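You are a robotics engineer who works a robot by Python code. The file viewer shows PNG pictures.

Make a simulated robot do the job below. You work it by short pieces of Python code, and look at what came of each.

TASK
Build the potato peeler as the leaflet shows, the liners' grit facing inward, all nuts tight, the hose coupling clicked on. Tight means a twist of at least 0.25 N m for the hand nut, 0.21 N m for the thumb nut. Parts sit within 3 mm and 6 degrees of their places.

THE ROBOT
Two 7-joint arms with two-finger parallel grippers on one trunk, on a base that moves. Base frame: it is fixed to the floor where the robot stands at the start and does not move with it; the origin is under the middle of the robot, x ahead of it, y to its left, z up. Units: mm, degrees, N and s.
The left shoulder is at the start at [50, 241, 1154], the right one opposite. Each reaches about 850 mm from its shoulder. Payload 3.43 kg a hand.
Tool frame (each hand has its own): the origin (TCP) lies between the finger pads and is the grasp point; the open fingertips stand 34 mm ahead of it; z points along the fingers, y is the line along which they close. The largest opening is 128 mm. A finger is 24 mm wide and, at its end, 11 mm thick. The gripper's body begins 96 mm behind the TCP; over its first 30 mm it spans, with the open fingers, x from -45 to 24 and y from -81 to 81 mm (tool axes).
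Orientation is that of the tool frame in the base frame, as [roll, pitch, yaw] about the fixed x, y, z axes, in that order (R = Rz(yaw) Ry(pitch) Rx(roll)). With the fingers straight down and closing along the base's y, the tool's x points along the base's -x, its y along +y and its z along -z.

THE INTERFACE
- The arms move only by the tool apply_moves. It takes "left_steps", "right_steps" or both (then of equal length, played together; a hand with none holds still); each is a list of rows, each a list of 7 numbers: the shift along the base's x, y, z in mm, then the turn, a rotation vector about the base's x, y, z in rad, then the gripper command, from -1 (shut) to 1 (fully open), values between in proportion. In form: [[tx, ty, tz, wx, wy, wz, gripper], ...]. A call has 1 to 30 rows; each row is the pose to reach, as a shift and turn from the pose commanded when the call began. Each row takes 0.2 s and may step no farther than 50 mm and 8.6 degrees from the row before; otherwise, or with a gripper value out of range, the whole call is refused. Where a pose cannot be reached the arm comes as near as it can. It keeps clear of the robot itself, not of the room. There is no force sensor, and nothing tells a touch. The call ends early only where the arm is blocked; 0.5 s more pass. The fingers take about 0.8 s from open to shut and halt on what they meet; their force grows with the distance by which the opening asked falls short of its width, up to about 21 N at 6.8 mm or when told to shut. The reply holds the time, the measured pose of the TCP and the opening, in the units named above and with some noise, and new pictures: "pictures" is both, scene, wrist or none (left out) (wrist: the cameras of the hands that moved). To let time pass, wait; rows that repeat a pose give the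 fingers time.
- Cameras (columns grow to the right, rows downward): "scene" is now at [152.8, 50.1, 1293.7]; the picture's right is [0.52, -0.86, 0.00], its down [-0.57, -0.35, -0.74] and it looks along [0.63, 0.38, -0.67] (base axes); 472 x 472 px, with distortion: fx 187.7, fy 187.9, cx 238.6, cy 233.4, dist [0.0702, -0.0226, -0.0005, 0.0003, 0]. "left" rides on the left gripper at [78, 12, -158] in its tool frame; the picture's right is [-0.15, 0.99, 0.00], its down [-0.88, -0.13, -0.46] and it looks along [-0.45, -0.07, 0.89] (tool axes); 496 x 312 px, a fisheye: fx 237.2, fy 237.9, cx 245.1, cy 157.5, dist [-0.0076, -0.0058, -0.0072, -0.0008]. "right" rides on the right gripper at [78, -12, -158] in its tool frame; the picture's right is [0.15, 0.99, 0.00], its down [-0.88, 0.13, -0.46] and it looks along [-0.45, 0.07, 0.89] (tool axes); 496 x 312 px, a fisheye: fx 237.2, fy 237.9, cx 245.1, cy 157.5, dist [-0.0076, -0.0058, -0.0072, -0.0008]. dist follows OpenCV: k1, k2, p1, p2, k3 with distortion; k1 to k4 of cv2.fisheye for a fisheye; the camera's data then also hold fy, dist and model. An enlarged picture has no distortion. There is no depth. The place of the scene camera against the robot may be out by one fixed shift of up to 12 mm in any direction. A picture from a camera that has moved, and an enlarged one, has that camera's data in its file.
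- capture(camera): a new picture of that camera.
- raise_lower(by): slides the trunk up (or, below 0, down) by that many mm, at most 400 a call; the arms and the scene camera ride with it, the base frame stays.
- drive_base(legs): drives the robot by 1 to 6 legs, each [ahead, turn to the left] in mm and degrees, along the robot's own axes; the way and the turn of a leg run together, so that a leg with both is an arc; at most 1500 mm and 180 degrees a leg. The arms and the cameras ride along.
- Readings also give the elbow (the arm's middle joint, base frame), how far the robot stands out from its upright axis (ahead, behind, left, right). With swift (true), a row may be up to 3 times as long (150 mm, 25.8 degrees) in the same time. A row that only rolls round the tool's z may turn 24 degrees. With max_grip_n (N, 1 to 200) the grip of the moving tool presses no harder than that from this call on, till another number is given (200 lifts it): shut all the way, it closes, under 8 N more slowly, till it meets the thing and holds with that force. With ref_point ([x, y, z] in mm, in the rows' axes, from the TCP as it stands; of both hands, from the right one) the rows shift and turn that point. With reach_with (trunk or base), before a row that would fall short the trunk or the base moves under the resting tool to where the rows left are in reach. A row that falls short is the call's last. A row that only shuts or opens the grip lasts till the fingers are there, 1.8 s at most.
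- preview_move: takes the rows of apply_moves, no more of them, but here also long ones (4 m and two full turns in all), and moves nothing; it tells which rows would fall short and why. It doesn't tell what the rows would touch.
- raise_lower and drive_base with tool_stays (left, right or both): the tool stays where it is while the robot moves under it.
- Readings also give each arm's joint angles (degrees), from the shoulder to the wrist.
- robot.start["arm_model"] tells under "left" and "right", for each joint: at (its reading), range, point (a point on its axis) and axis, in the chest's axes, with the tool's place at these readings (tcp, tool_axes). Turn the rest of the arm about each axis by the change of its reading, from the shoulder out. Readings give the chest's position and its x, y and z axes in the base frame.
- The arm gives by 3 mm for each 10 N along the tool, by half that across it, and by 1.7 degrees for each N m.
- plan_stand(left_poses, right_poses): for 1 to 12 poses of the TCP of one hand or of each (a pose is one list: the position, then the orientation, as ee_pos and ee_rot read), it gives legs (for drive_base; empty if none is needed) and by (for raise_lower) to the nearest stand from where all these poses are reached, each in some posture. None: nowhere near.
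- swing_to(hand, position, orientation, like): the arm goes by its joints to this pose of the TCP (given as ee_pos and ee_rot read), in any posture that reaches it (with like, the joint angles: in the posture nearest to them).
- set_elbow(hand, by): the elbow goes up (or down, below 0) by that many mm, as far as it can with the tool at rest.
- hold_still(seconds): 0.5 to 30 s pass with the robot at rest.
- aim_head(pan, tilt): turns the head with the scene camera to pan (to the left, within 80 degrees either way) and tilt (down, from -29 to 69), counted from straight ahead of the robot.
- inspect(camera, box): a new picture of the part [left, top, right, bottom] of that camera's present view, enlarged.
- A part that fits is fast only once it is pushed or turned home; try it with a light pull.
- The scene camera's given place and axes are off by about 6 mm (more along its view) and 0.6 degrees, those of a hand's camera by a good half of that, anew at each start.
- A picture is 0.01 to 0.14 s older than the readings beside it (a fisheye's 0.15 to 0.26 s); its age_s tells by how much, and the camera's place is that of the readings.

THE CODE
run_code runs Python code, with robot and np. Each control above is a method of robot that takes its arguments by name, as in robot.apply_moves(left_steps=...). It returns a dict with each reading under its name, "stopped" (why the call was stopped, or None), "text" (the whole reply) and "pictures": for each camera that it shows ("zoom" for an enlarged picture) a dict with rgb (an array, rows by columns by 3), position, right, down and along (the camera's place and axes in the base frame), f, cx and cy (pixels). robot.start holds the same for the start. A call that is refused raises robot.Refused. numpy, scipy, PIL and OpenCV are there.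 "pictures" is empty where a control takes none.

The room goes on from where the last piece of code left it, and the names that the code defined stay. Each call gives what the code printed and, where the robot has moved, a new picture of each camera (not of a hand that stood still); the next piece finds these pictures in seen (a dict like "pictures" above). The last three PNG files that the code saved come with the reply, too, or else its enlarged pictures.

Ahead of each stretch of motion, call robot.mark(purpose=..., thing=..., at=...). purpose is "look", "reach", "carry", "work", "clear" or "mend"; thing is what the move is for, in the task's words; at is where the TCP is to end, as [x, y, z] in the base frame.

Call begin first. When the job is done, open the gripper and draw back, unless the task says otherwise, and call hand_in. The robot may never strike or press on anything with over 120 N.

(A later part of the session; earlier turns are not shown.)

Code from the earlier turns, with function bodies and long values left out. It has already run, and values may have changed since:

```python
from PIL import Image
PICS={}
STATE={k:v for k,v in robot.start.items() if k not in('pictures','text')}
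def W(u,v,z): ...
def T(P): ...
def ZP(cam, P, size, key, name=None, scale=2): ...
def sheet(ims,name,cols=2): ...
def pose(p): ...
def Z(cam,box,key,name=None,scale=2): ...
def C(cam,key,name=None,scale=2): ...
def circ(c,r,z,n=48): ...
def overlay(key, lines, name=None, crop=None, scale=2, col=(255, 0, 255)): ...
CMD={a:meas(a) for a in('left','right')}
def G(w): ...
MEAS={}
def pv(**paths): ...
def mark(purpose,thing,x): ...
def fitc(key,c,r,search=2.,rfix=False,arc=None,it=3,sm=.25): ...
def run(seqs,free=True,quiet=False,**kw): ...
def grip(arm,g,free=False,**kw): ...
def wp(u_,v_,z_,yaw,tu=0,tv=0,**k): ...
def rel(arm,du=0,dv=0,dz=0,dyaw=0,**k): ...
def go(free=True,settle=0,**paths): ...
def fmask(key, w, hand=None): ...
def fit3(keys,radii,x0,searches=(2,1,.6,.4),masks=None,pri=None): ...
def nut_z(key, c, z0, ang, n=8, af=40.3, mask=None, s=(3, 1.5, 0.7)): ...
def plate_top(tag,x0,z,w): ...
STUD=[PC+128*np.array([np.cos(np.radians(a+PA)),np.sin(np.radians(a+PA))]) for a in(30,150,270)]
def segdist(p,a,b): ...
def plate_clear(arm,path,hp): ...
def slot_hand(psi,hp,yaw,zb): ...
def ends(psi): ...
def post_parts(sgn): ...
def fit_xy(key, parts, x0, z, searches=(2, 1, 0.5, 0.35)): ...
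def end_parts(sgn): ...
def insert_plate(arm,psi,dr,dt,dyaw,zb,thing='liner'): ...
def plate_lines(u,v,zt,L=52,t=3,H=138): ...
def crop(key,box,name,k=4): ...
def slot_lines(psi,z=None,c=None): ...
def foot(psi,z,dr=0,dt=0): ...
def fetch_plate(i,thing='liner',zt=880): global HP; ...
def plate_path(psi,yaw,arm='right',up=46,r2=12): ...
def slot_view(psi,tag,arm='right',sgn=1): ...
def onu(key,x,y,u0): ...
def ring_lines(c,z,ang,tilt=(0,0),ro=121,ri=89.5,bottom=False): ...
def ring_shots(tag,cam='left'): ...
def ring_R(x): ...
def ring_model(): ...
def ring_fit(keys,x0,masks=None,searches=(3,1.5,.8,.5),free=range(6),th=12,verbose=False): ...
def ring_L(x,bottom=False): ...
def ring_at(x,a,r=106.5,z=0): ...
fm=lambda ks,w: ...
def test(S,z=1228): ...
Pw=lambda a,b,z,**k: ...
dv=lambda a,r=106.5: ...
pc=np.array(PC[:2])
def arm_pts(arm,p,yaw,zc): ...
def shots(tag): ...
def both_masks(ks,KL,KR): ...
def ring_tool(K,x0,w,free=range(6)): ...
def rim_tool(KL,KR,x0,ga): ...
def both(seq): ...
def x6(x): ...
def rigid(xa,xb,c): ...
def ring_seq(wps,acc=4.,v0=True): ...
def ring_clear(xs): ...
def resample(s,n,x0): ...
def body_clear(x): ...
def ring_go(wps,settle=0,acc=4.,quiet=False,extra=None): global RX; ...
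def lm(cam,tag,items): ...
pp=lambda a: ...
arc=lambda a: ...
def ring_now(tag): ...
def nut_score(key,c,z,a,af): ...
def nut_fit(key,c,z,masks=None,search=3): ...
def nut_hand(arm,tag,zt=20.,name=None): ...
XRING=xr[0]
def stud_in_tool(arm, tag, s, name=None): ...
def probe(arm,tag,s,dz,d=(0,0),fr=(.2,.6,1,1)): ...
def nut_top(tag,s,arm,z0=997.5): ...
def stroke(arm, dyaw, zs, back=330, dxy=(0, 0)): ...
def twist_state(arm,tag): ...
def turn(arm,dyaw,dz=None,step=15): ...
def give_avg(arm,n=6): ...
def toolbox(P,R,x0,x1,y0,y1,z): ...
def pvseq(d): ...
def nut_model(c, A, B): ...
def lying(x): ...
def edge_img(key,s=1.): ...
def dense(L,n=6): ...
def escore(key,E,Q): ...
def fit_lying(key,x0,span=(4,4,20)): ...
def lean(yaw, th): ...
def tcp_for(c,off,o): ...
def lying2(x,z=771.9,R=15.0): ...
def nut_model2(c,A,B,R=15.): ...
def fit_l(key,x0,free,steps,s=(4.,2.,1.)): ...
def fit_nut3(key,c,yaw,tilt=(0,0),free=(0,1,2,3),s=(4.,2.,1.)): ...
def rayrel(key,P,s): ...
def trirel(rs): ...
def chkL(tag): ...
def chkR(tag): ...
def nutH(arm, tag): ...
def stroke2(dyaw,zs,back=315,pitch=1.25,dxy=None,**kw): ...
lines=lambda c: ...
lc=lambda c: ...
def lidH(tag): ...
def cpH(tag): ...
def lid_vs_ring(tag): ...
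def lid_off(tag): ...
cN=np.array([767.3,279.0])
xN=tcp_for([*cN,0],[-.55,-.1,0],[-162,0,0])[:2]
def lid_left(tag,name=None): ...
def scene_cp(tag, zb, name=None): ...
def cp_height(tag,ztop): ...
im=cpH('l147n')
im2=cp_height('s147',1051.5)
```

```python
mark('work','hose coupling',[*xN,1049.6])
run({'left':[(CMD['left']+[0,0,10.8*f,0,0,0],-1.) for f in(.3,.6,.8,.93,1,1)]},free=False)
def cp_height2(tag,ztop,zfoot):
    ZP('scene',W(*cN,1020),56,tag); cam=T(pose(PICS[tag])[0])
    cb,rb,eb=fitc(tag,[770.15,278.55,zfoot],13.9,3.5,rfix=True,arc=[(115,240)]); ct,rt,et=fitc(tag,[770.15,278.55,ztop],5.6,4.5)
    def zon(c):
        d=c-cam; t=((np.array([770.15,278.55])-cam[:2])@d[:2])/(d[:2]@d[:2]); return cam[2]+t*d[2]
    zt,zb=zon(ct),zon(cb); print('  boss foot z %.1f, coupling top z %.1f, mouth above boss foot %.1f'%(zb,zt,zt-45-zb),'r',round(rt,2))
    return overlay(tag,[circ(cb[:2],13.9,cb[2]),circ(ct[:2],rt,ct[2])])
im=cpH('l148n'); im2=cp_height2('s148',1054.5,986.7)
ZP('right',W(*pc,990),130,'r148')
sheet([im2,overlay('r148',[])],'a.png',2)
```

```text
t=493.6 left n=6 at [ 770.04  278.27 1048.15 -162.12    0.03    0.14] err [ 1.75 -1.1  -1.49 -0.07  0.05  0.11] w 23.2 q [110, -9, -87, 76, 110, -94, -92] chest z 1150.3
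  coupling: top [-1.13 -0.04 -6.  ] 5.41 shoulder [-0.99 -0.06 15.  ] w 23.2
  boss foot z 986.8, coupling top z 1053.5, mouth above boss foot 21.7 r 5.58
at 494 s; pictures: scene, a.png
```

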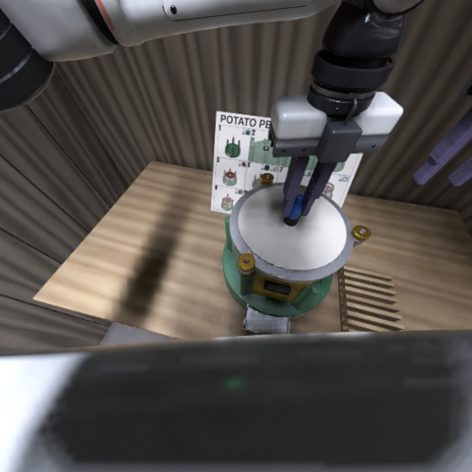

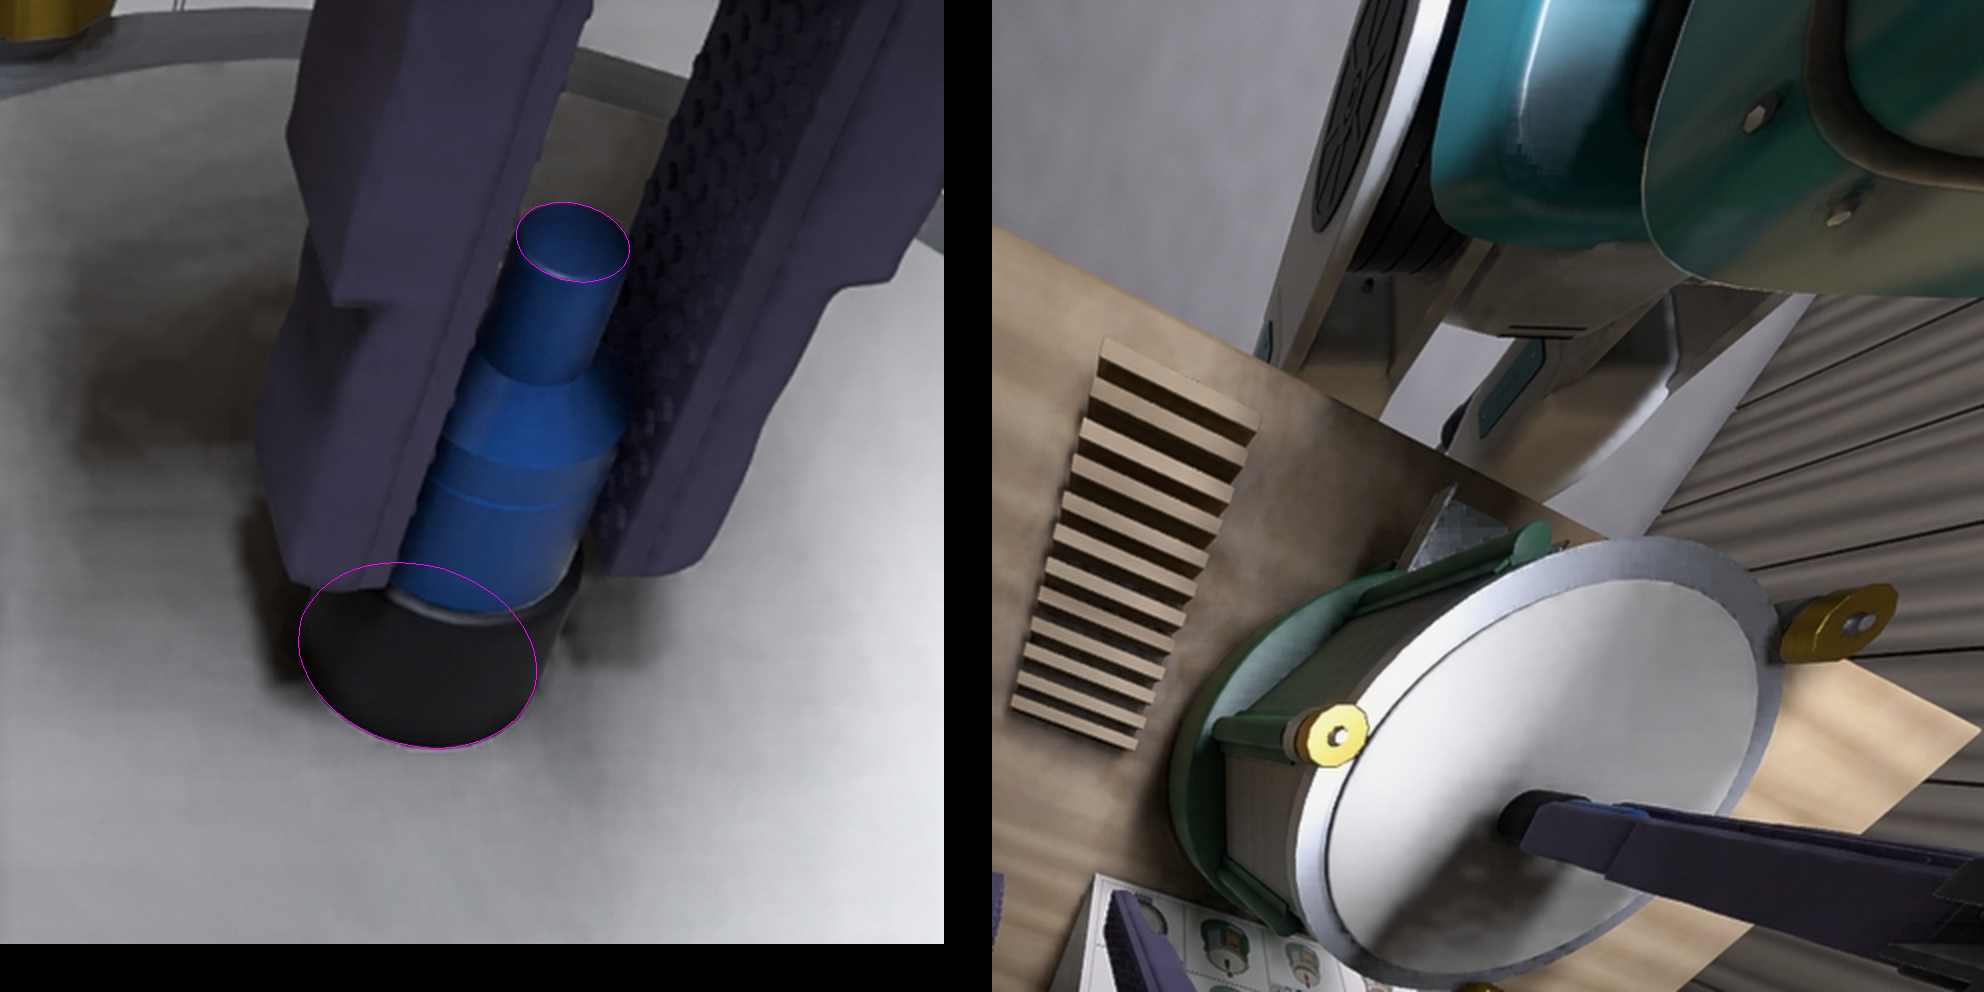

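```python
run({'left':[(CMD['left']+[-.8*f,.5*f,3*f,0,0,0],-1.) for f in(.4,.85,1,1)]},free=False)
im=cpH('l149n'); im2=cp_height2('s149',1056.5,989.7)
def lid_ring_scene(tag,zl):
    ZP('scene',W(*pc,985),160,tag); C('left',tag+'h'); m=fmask(tag,STATE['left_width'],tag+'h')
    xl_,e=fit3([tag],[104.5],[770,278.6,zl,0,0],masks=[m],searches=(3,1.5,.8,.5)); print('  lid rim in scene',xl_,e); return overlay(tag,[circ(xl_[:2],104.5,xl_[2])])
im3=lid_ring_scene('s149r',988)
sheet([im2,im3],'a.png',2)
```

```text
t=494.5 left n=4 at [ 767.68  278.51 1051.64 -162.06   -0.01    0.16] err [ 0.19 -1.36 -1.   -0.    0.02  0.13] w 23.2 q [111, -9, -87, 76, 110, -94, -92] chest z 1150.3
  coupling: top [-1.07 -0.06 -6.  ] 5.43 shoulder [-0.94 -0.08 15.  ] w 23.2
  boss foot z 989.7, coupling top z 1056.6, mouth above boss foot 21.9 r 5.63
  lid rim in scene [769.81 278.   988.87   0.07   0.04] 0.05737006911832765
at 495 s; pictures: scene, left, a.png
```

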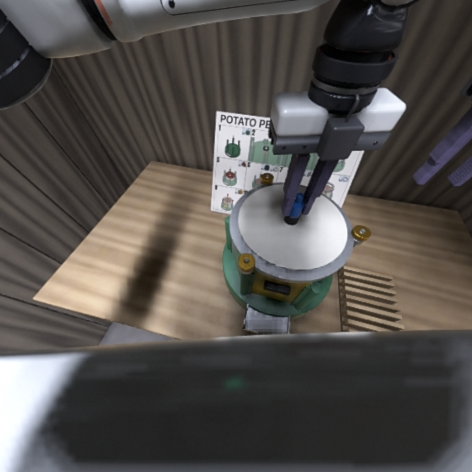

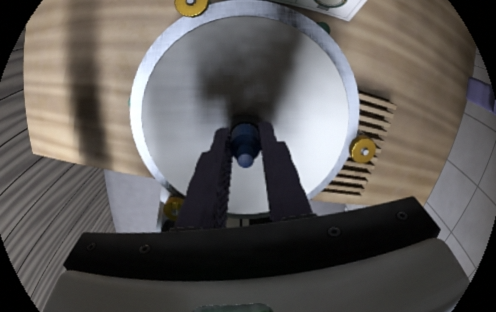

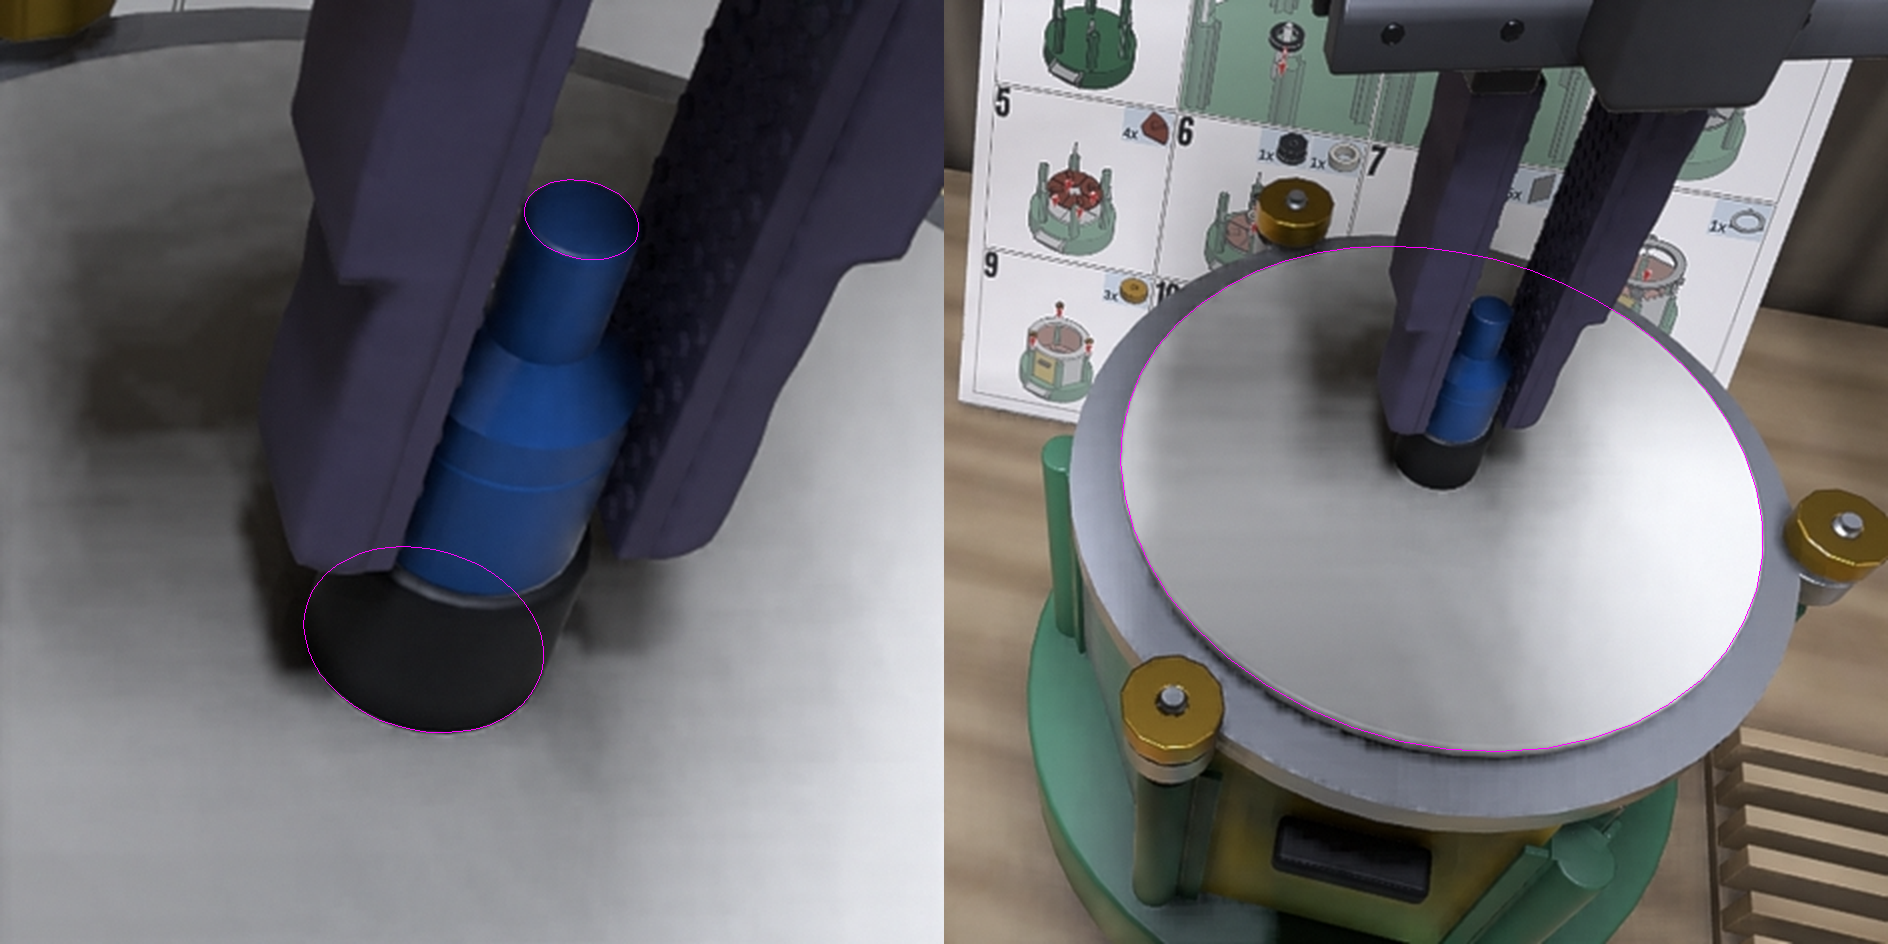

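```python
mark('carry','lid',[*xN,1046])
run({'left':[(CMD['left']+[.3*min(1,2*f),.7*min(1,2*f),-7.4*f,0,0,0],-1.) for f in(.2,.55,.88,1)]},free=False)
mark('clear','hose coupling',[740,560,1110])
grip('left',G(60))
L=[rel('left',dz=62,g=G(60),r=25),wp(755,420,1115,-140,r=60,g=G(90)),wp(740,560,1110,-110)]
pv(left=L)
go(left=L,settle=1)
im2=cp_height2('s150',1051.7,985.2); im3=lid_ring_scene('s150r',984.5)
def lidmask(Q,zz):
    cam=T(pose(PICS['s150r'])[0]); X=np.c_[Q,zz]; X=cam+(X-cam)*((984.5-cam[2])/(X[:,2]-cam[2]))[:,None]; return 1.*(np.linalg.norm(X[:,:2]-[770,278.6],axis=1)>108)
x,e,n=ring_fit(['s150r'],XRING+[3,-1.4,-.7,0,0,0],[[lidmask]],free=(0,1,2,5)); print('ring in scene',x,e,n)
sheet([im2,im3],'a.png',2)
```

```text
t=495.5 left n=4 at [ 769.23  280.67 1048.34 -162.11   -0.06    0.11] err [ 1.43  0.1   3.1  -0.05 -0.03  0.08] w 23.2 q [110, -9, -87, 77, 110, -94, -92] chest z 1150.5
t=496.3 left n=1 at [ 768.69  279.88 1045.32 -162.09    0.      0.14] err [ 0.9  -0.69  0.07 -0.04  0.03  0.11] w 59.9 q [110, -9, -88, 77, 109, -94, -92] chest z 1150.3
13 rows: every row is in reach
t=499.4 left n=14 at [ 740.59  558.12 1109.02 -109.98    0.25   -0.05] err [ 0.59 -1.88 -0.98  0.02  0.25 -0.05] w 90.1 q [117, 36, -90, 98, 114, -103, -62] chest z 1150.9
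  boss foot z 984.9, coupling top z 1051.7, mouth above boss foot 21.8 r 5.82
  lid rim in scene [770.07 279.32 984.09   0.07  -0.19] 0.09101171394998428
ring in scene [770.35 279.18 979.95   0.     0.   150.49] 0.098 274
at 499 s; pictures: scene, left, a.png
```

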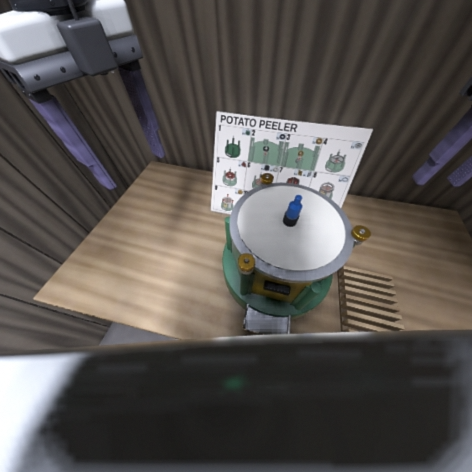

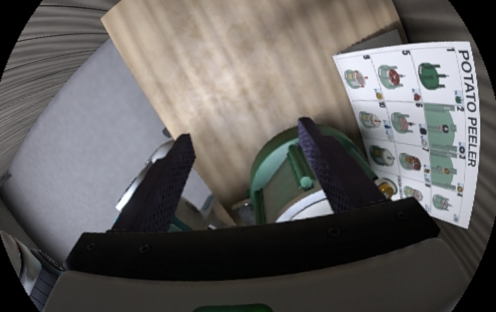

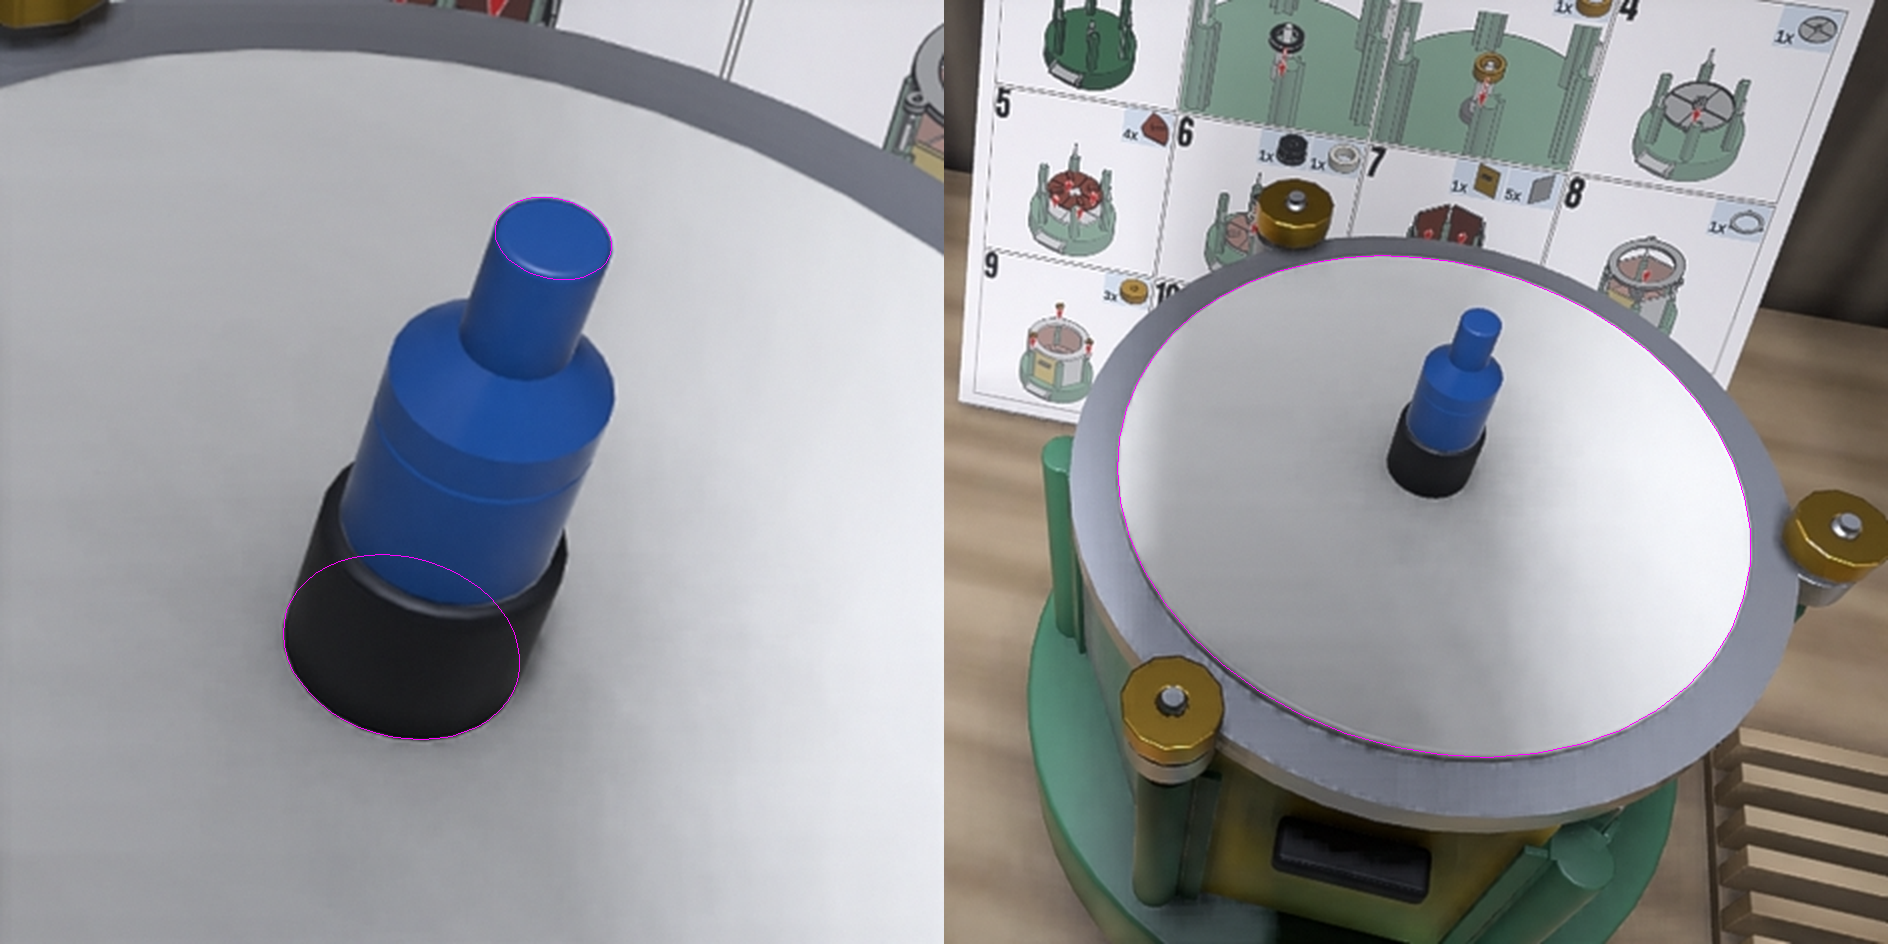

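```python
for i,s in enumerate(STUD):
    s=s[:2]; tag='s151_%d'%i; ZP('scene',W(*s,992),30,tag); c,r_,e=fitc(tag,[*s,998.6],2.97,3.)
    b=nut_z(tag,c[:2],996,np.arange(0,30,2.),12,28.8); print(i,'nut top',b[1],'flats',b[2])
Z('scene',[20,90,472,400],'s151','a.png')
ZP('right',W(965,215,805),75,'r151'); Image.fromarray(PICS['r151']['rgb']).rotate(180).resize((992,992),Image.LANCZOS).save('b.png')
print(STATE['left_width'],STATE['right_width'],MEAS)
```

```text
0 nut top 995.4 flats 24.0
1 nut top 995.8 flats 18.0
2 nut top 995.4 flats 18.0
90.1 50.8 {'right': array([ 879.97,   39.47, 1074.64,    9.96,   -0.01,    0.02]), 'left': array([ 740.59,  558.12, 1109.02, -109.98,    0.25,   -0.05])}
at 499 s; pictures: a.png, b.png
```

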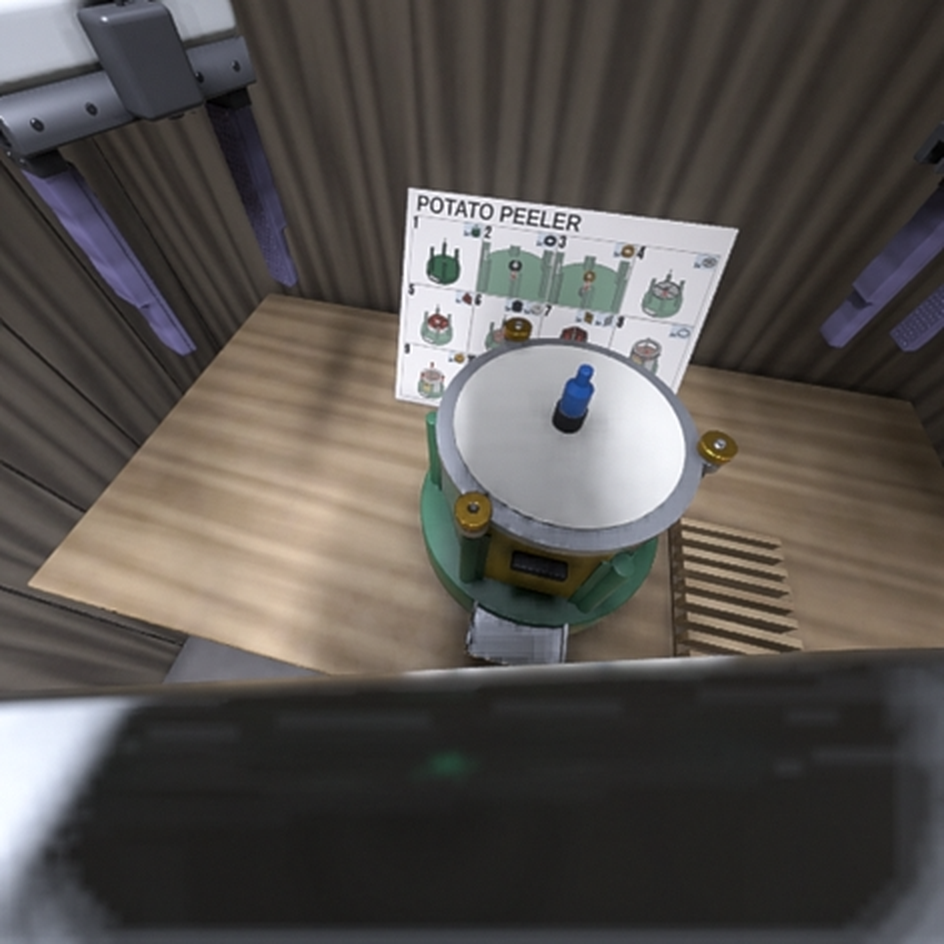

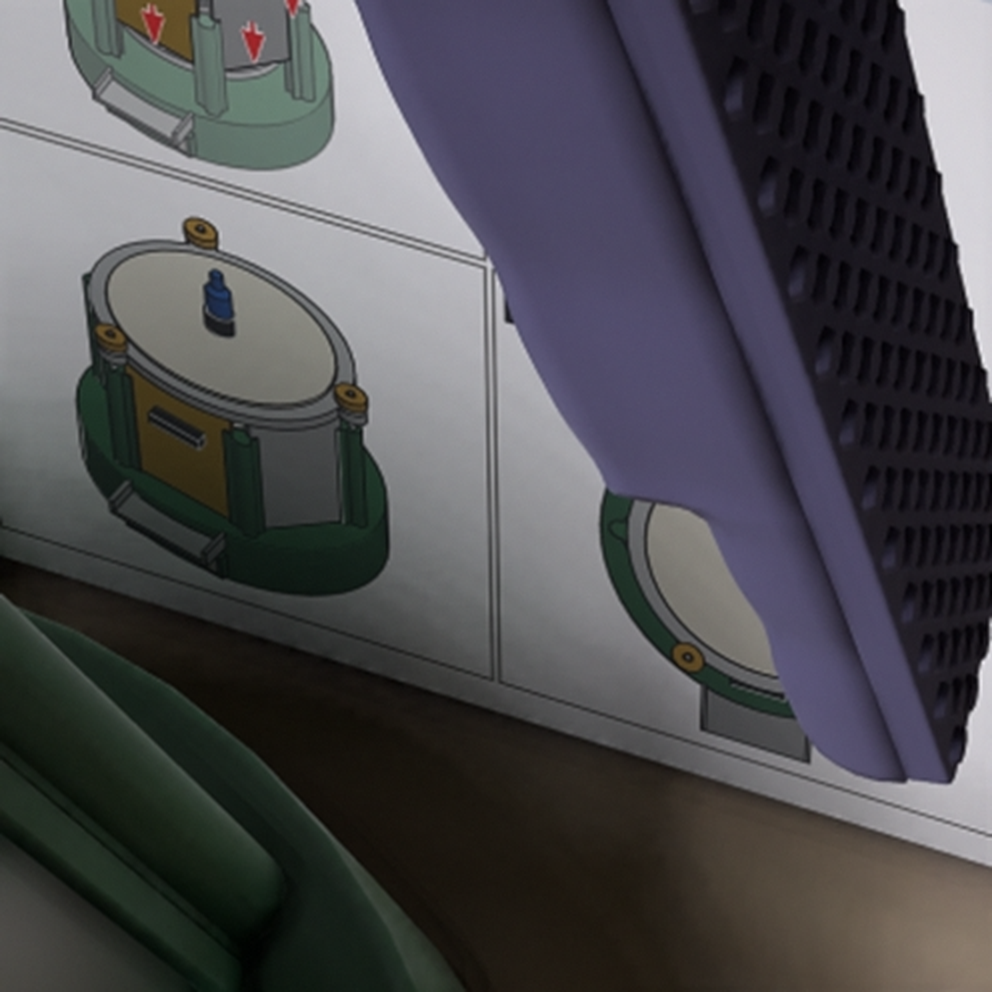

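Request:
hand_in()

```text
Handed in.
```

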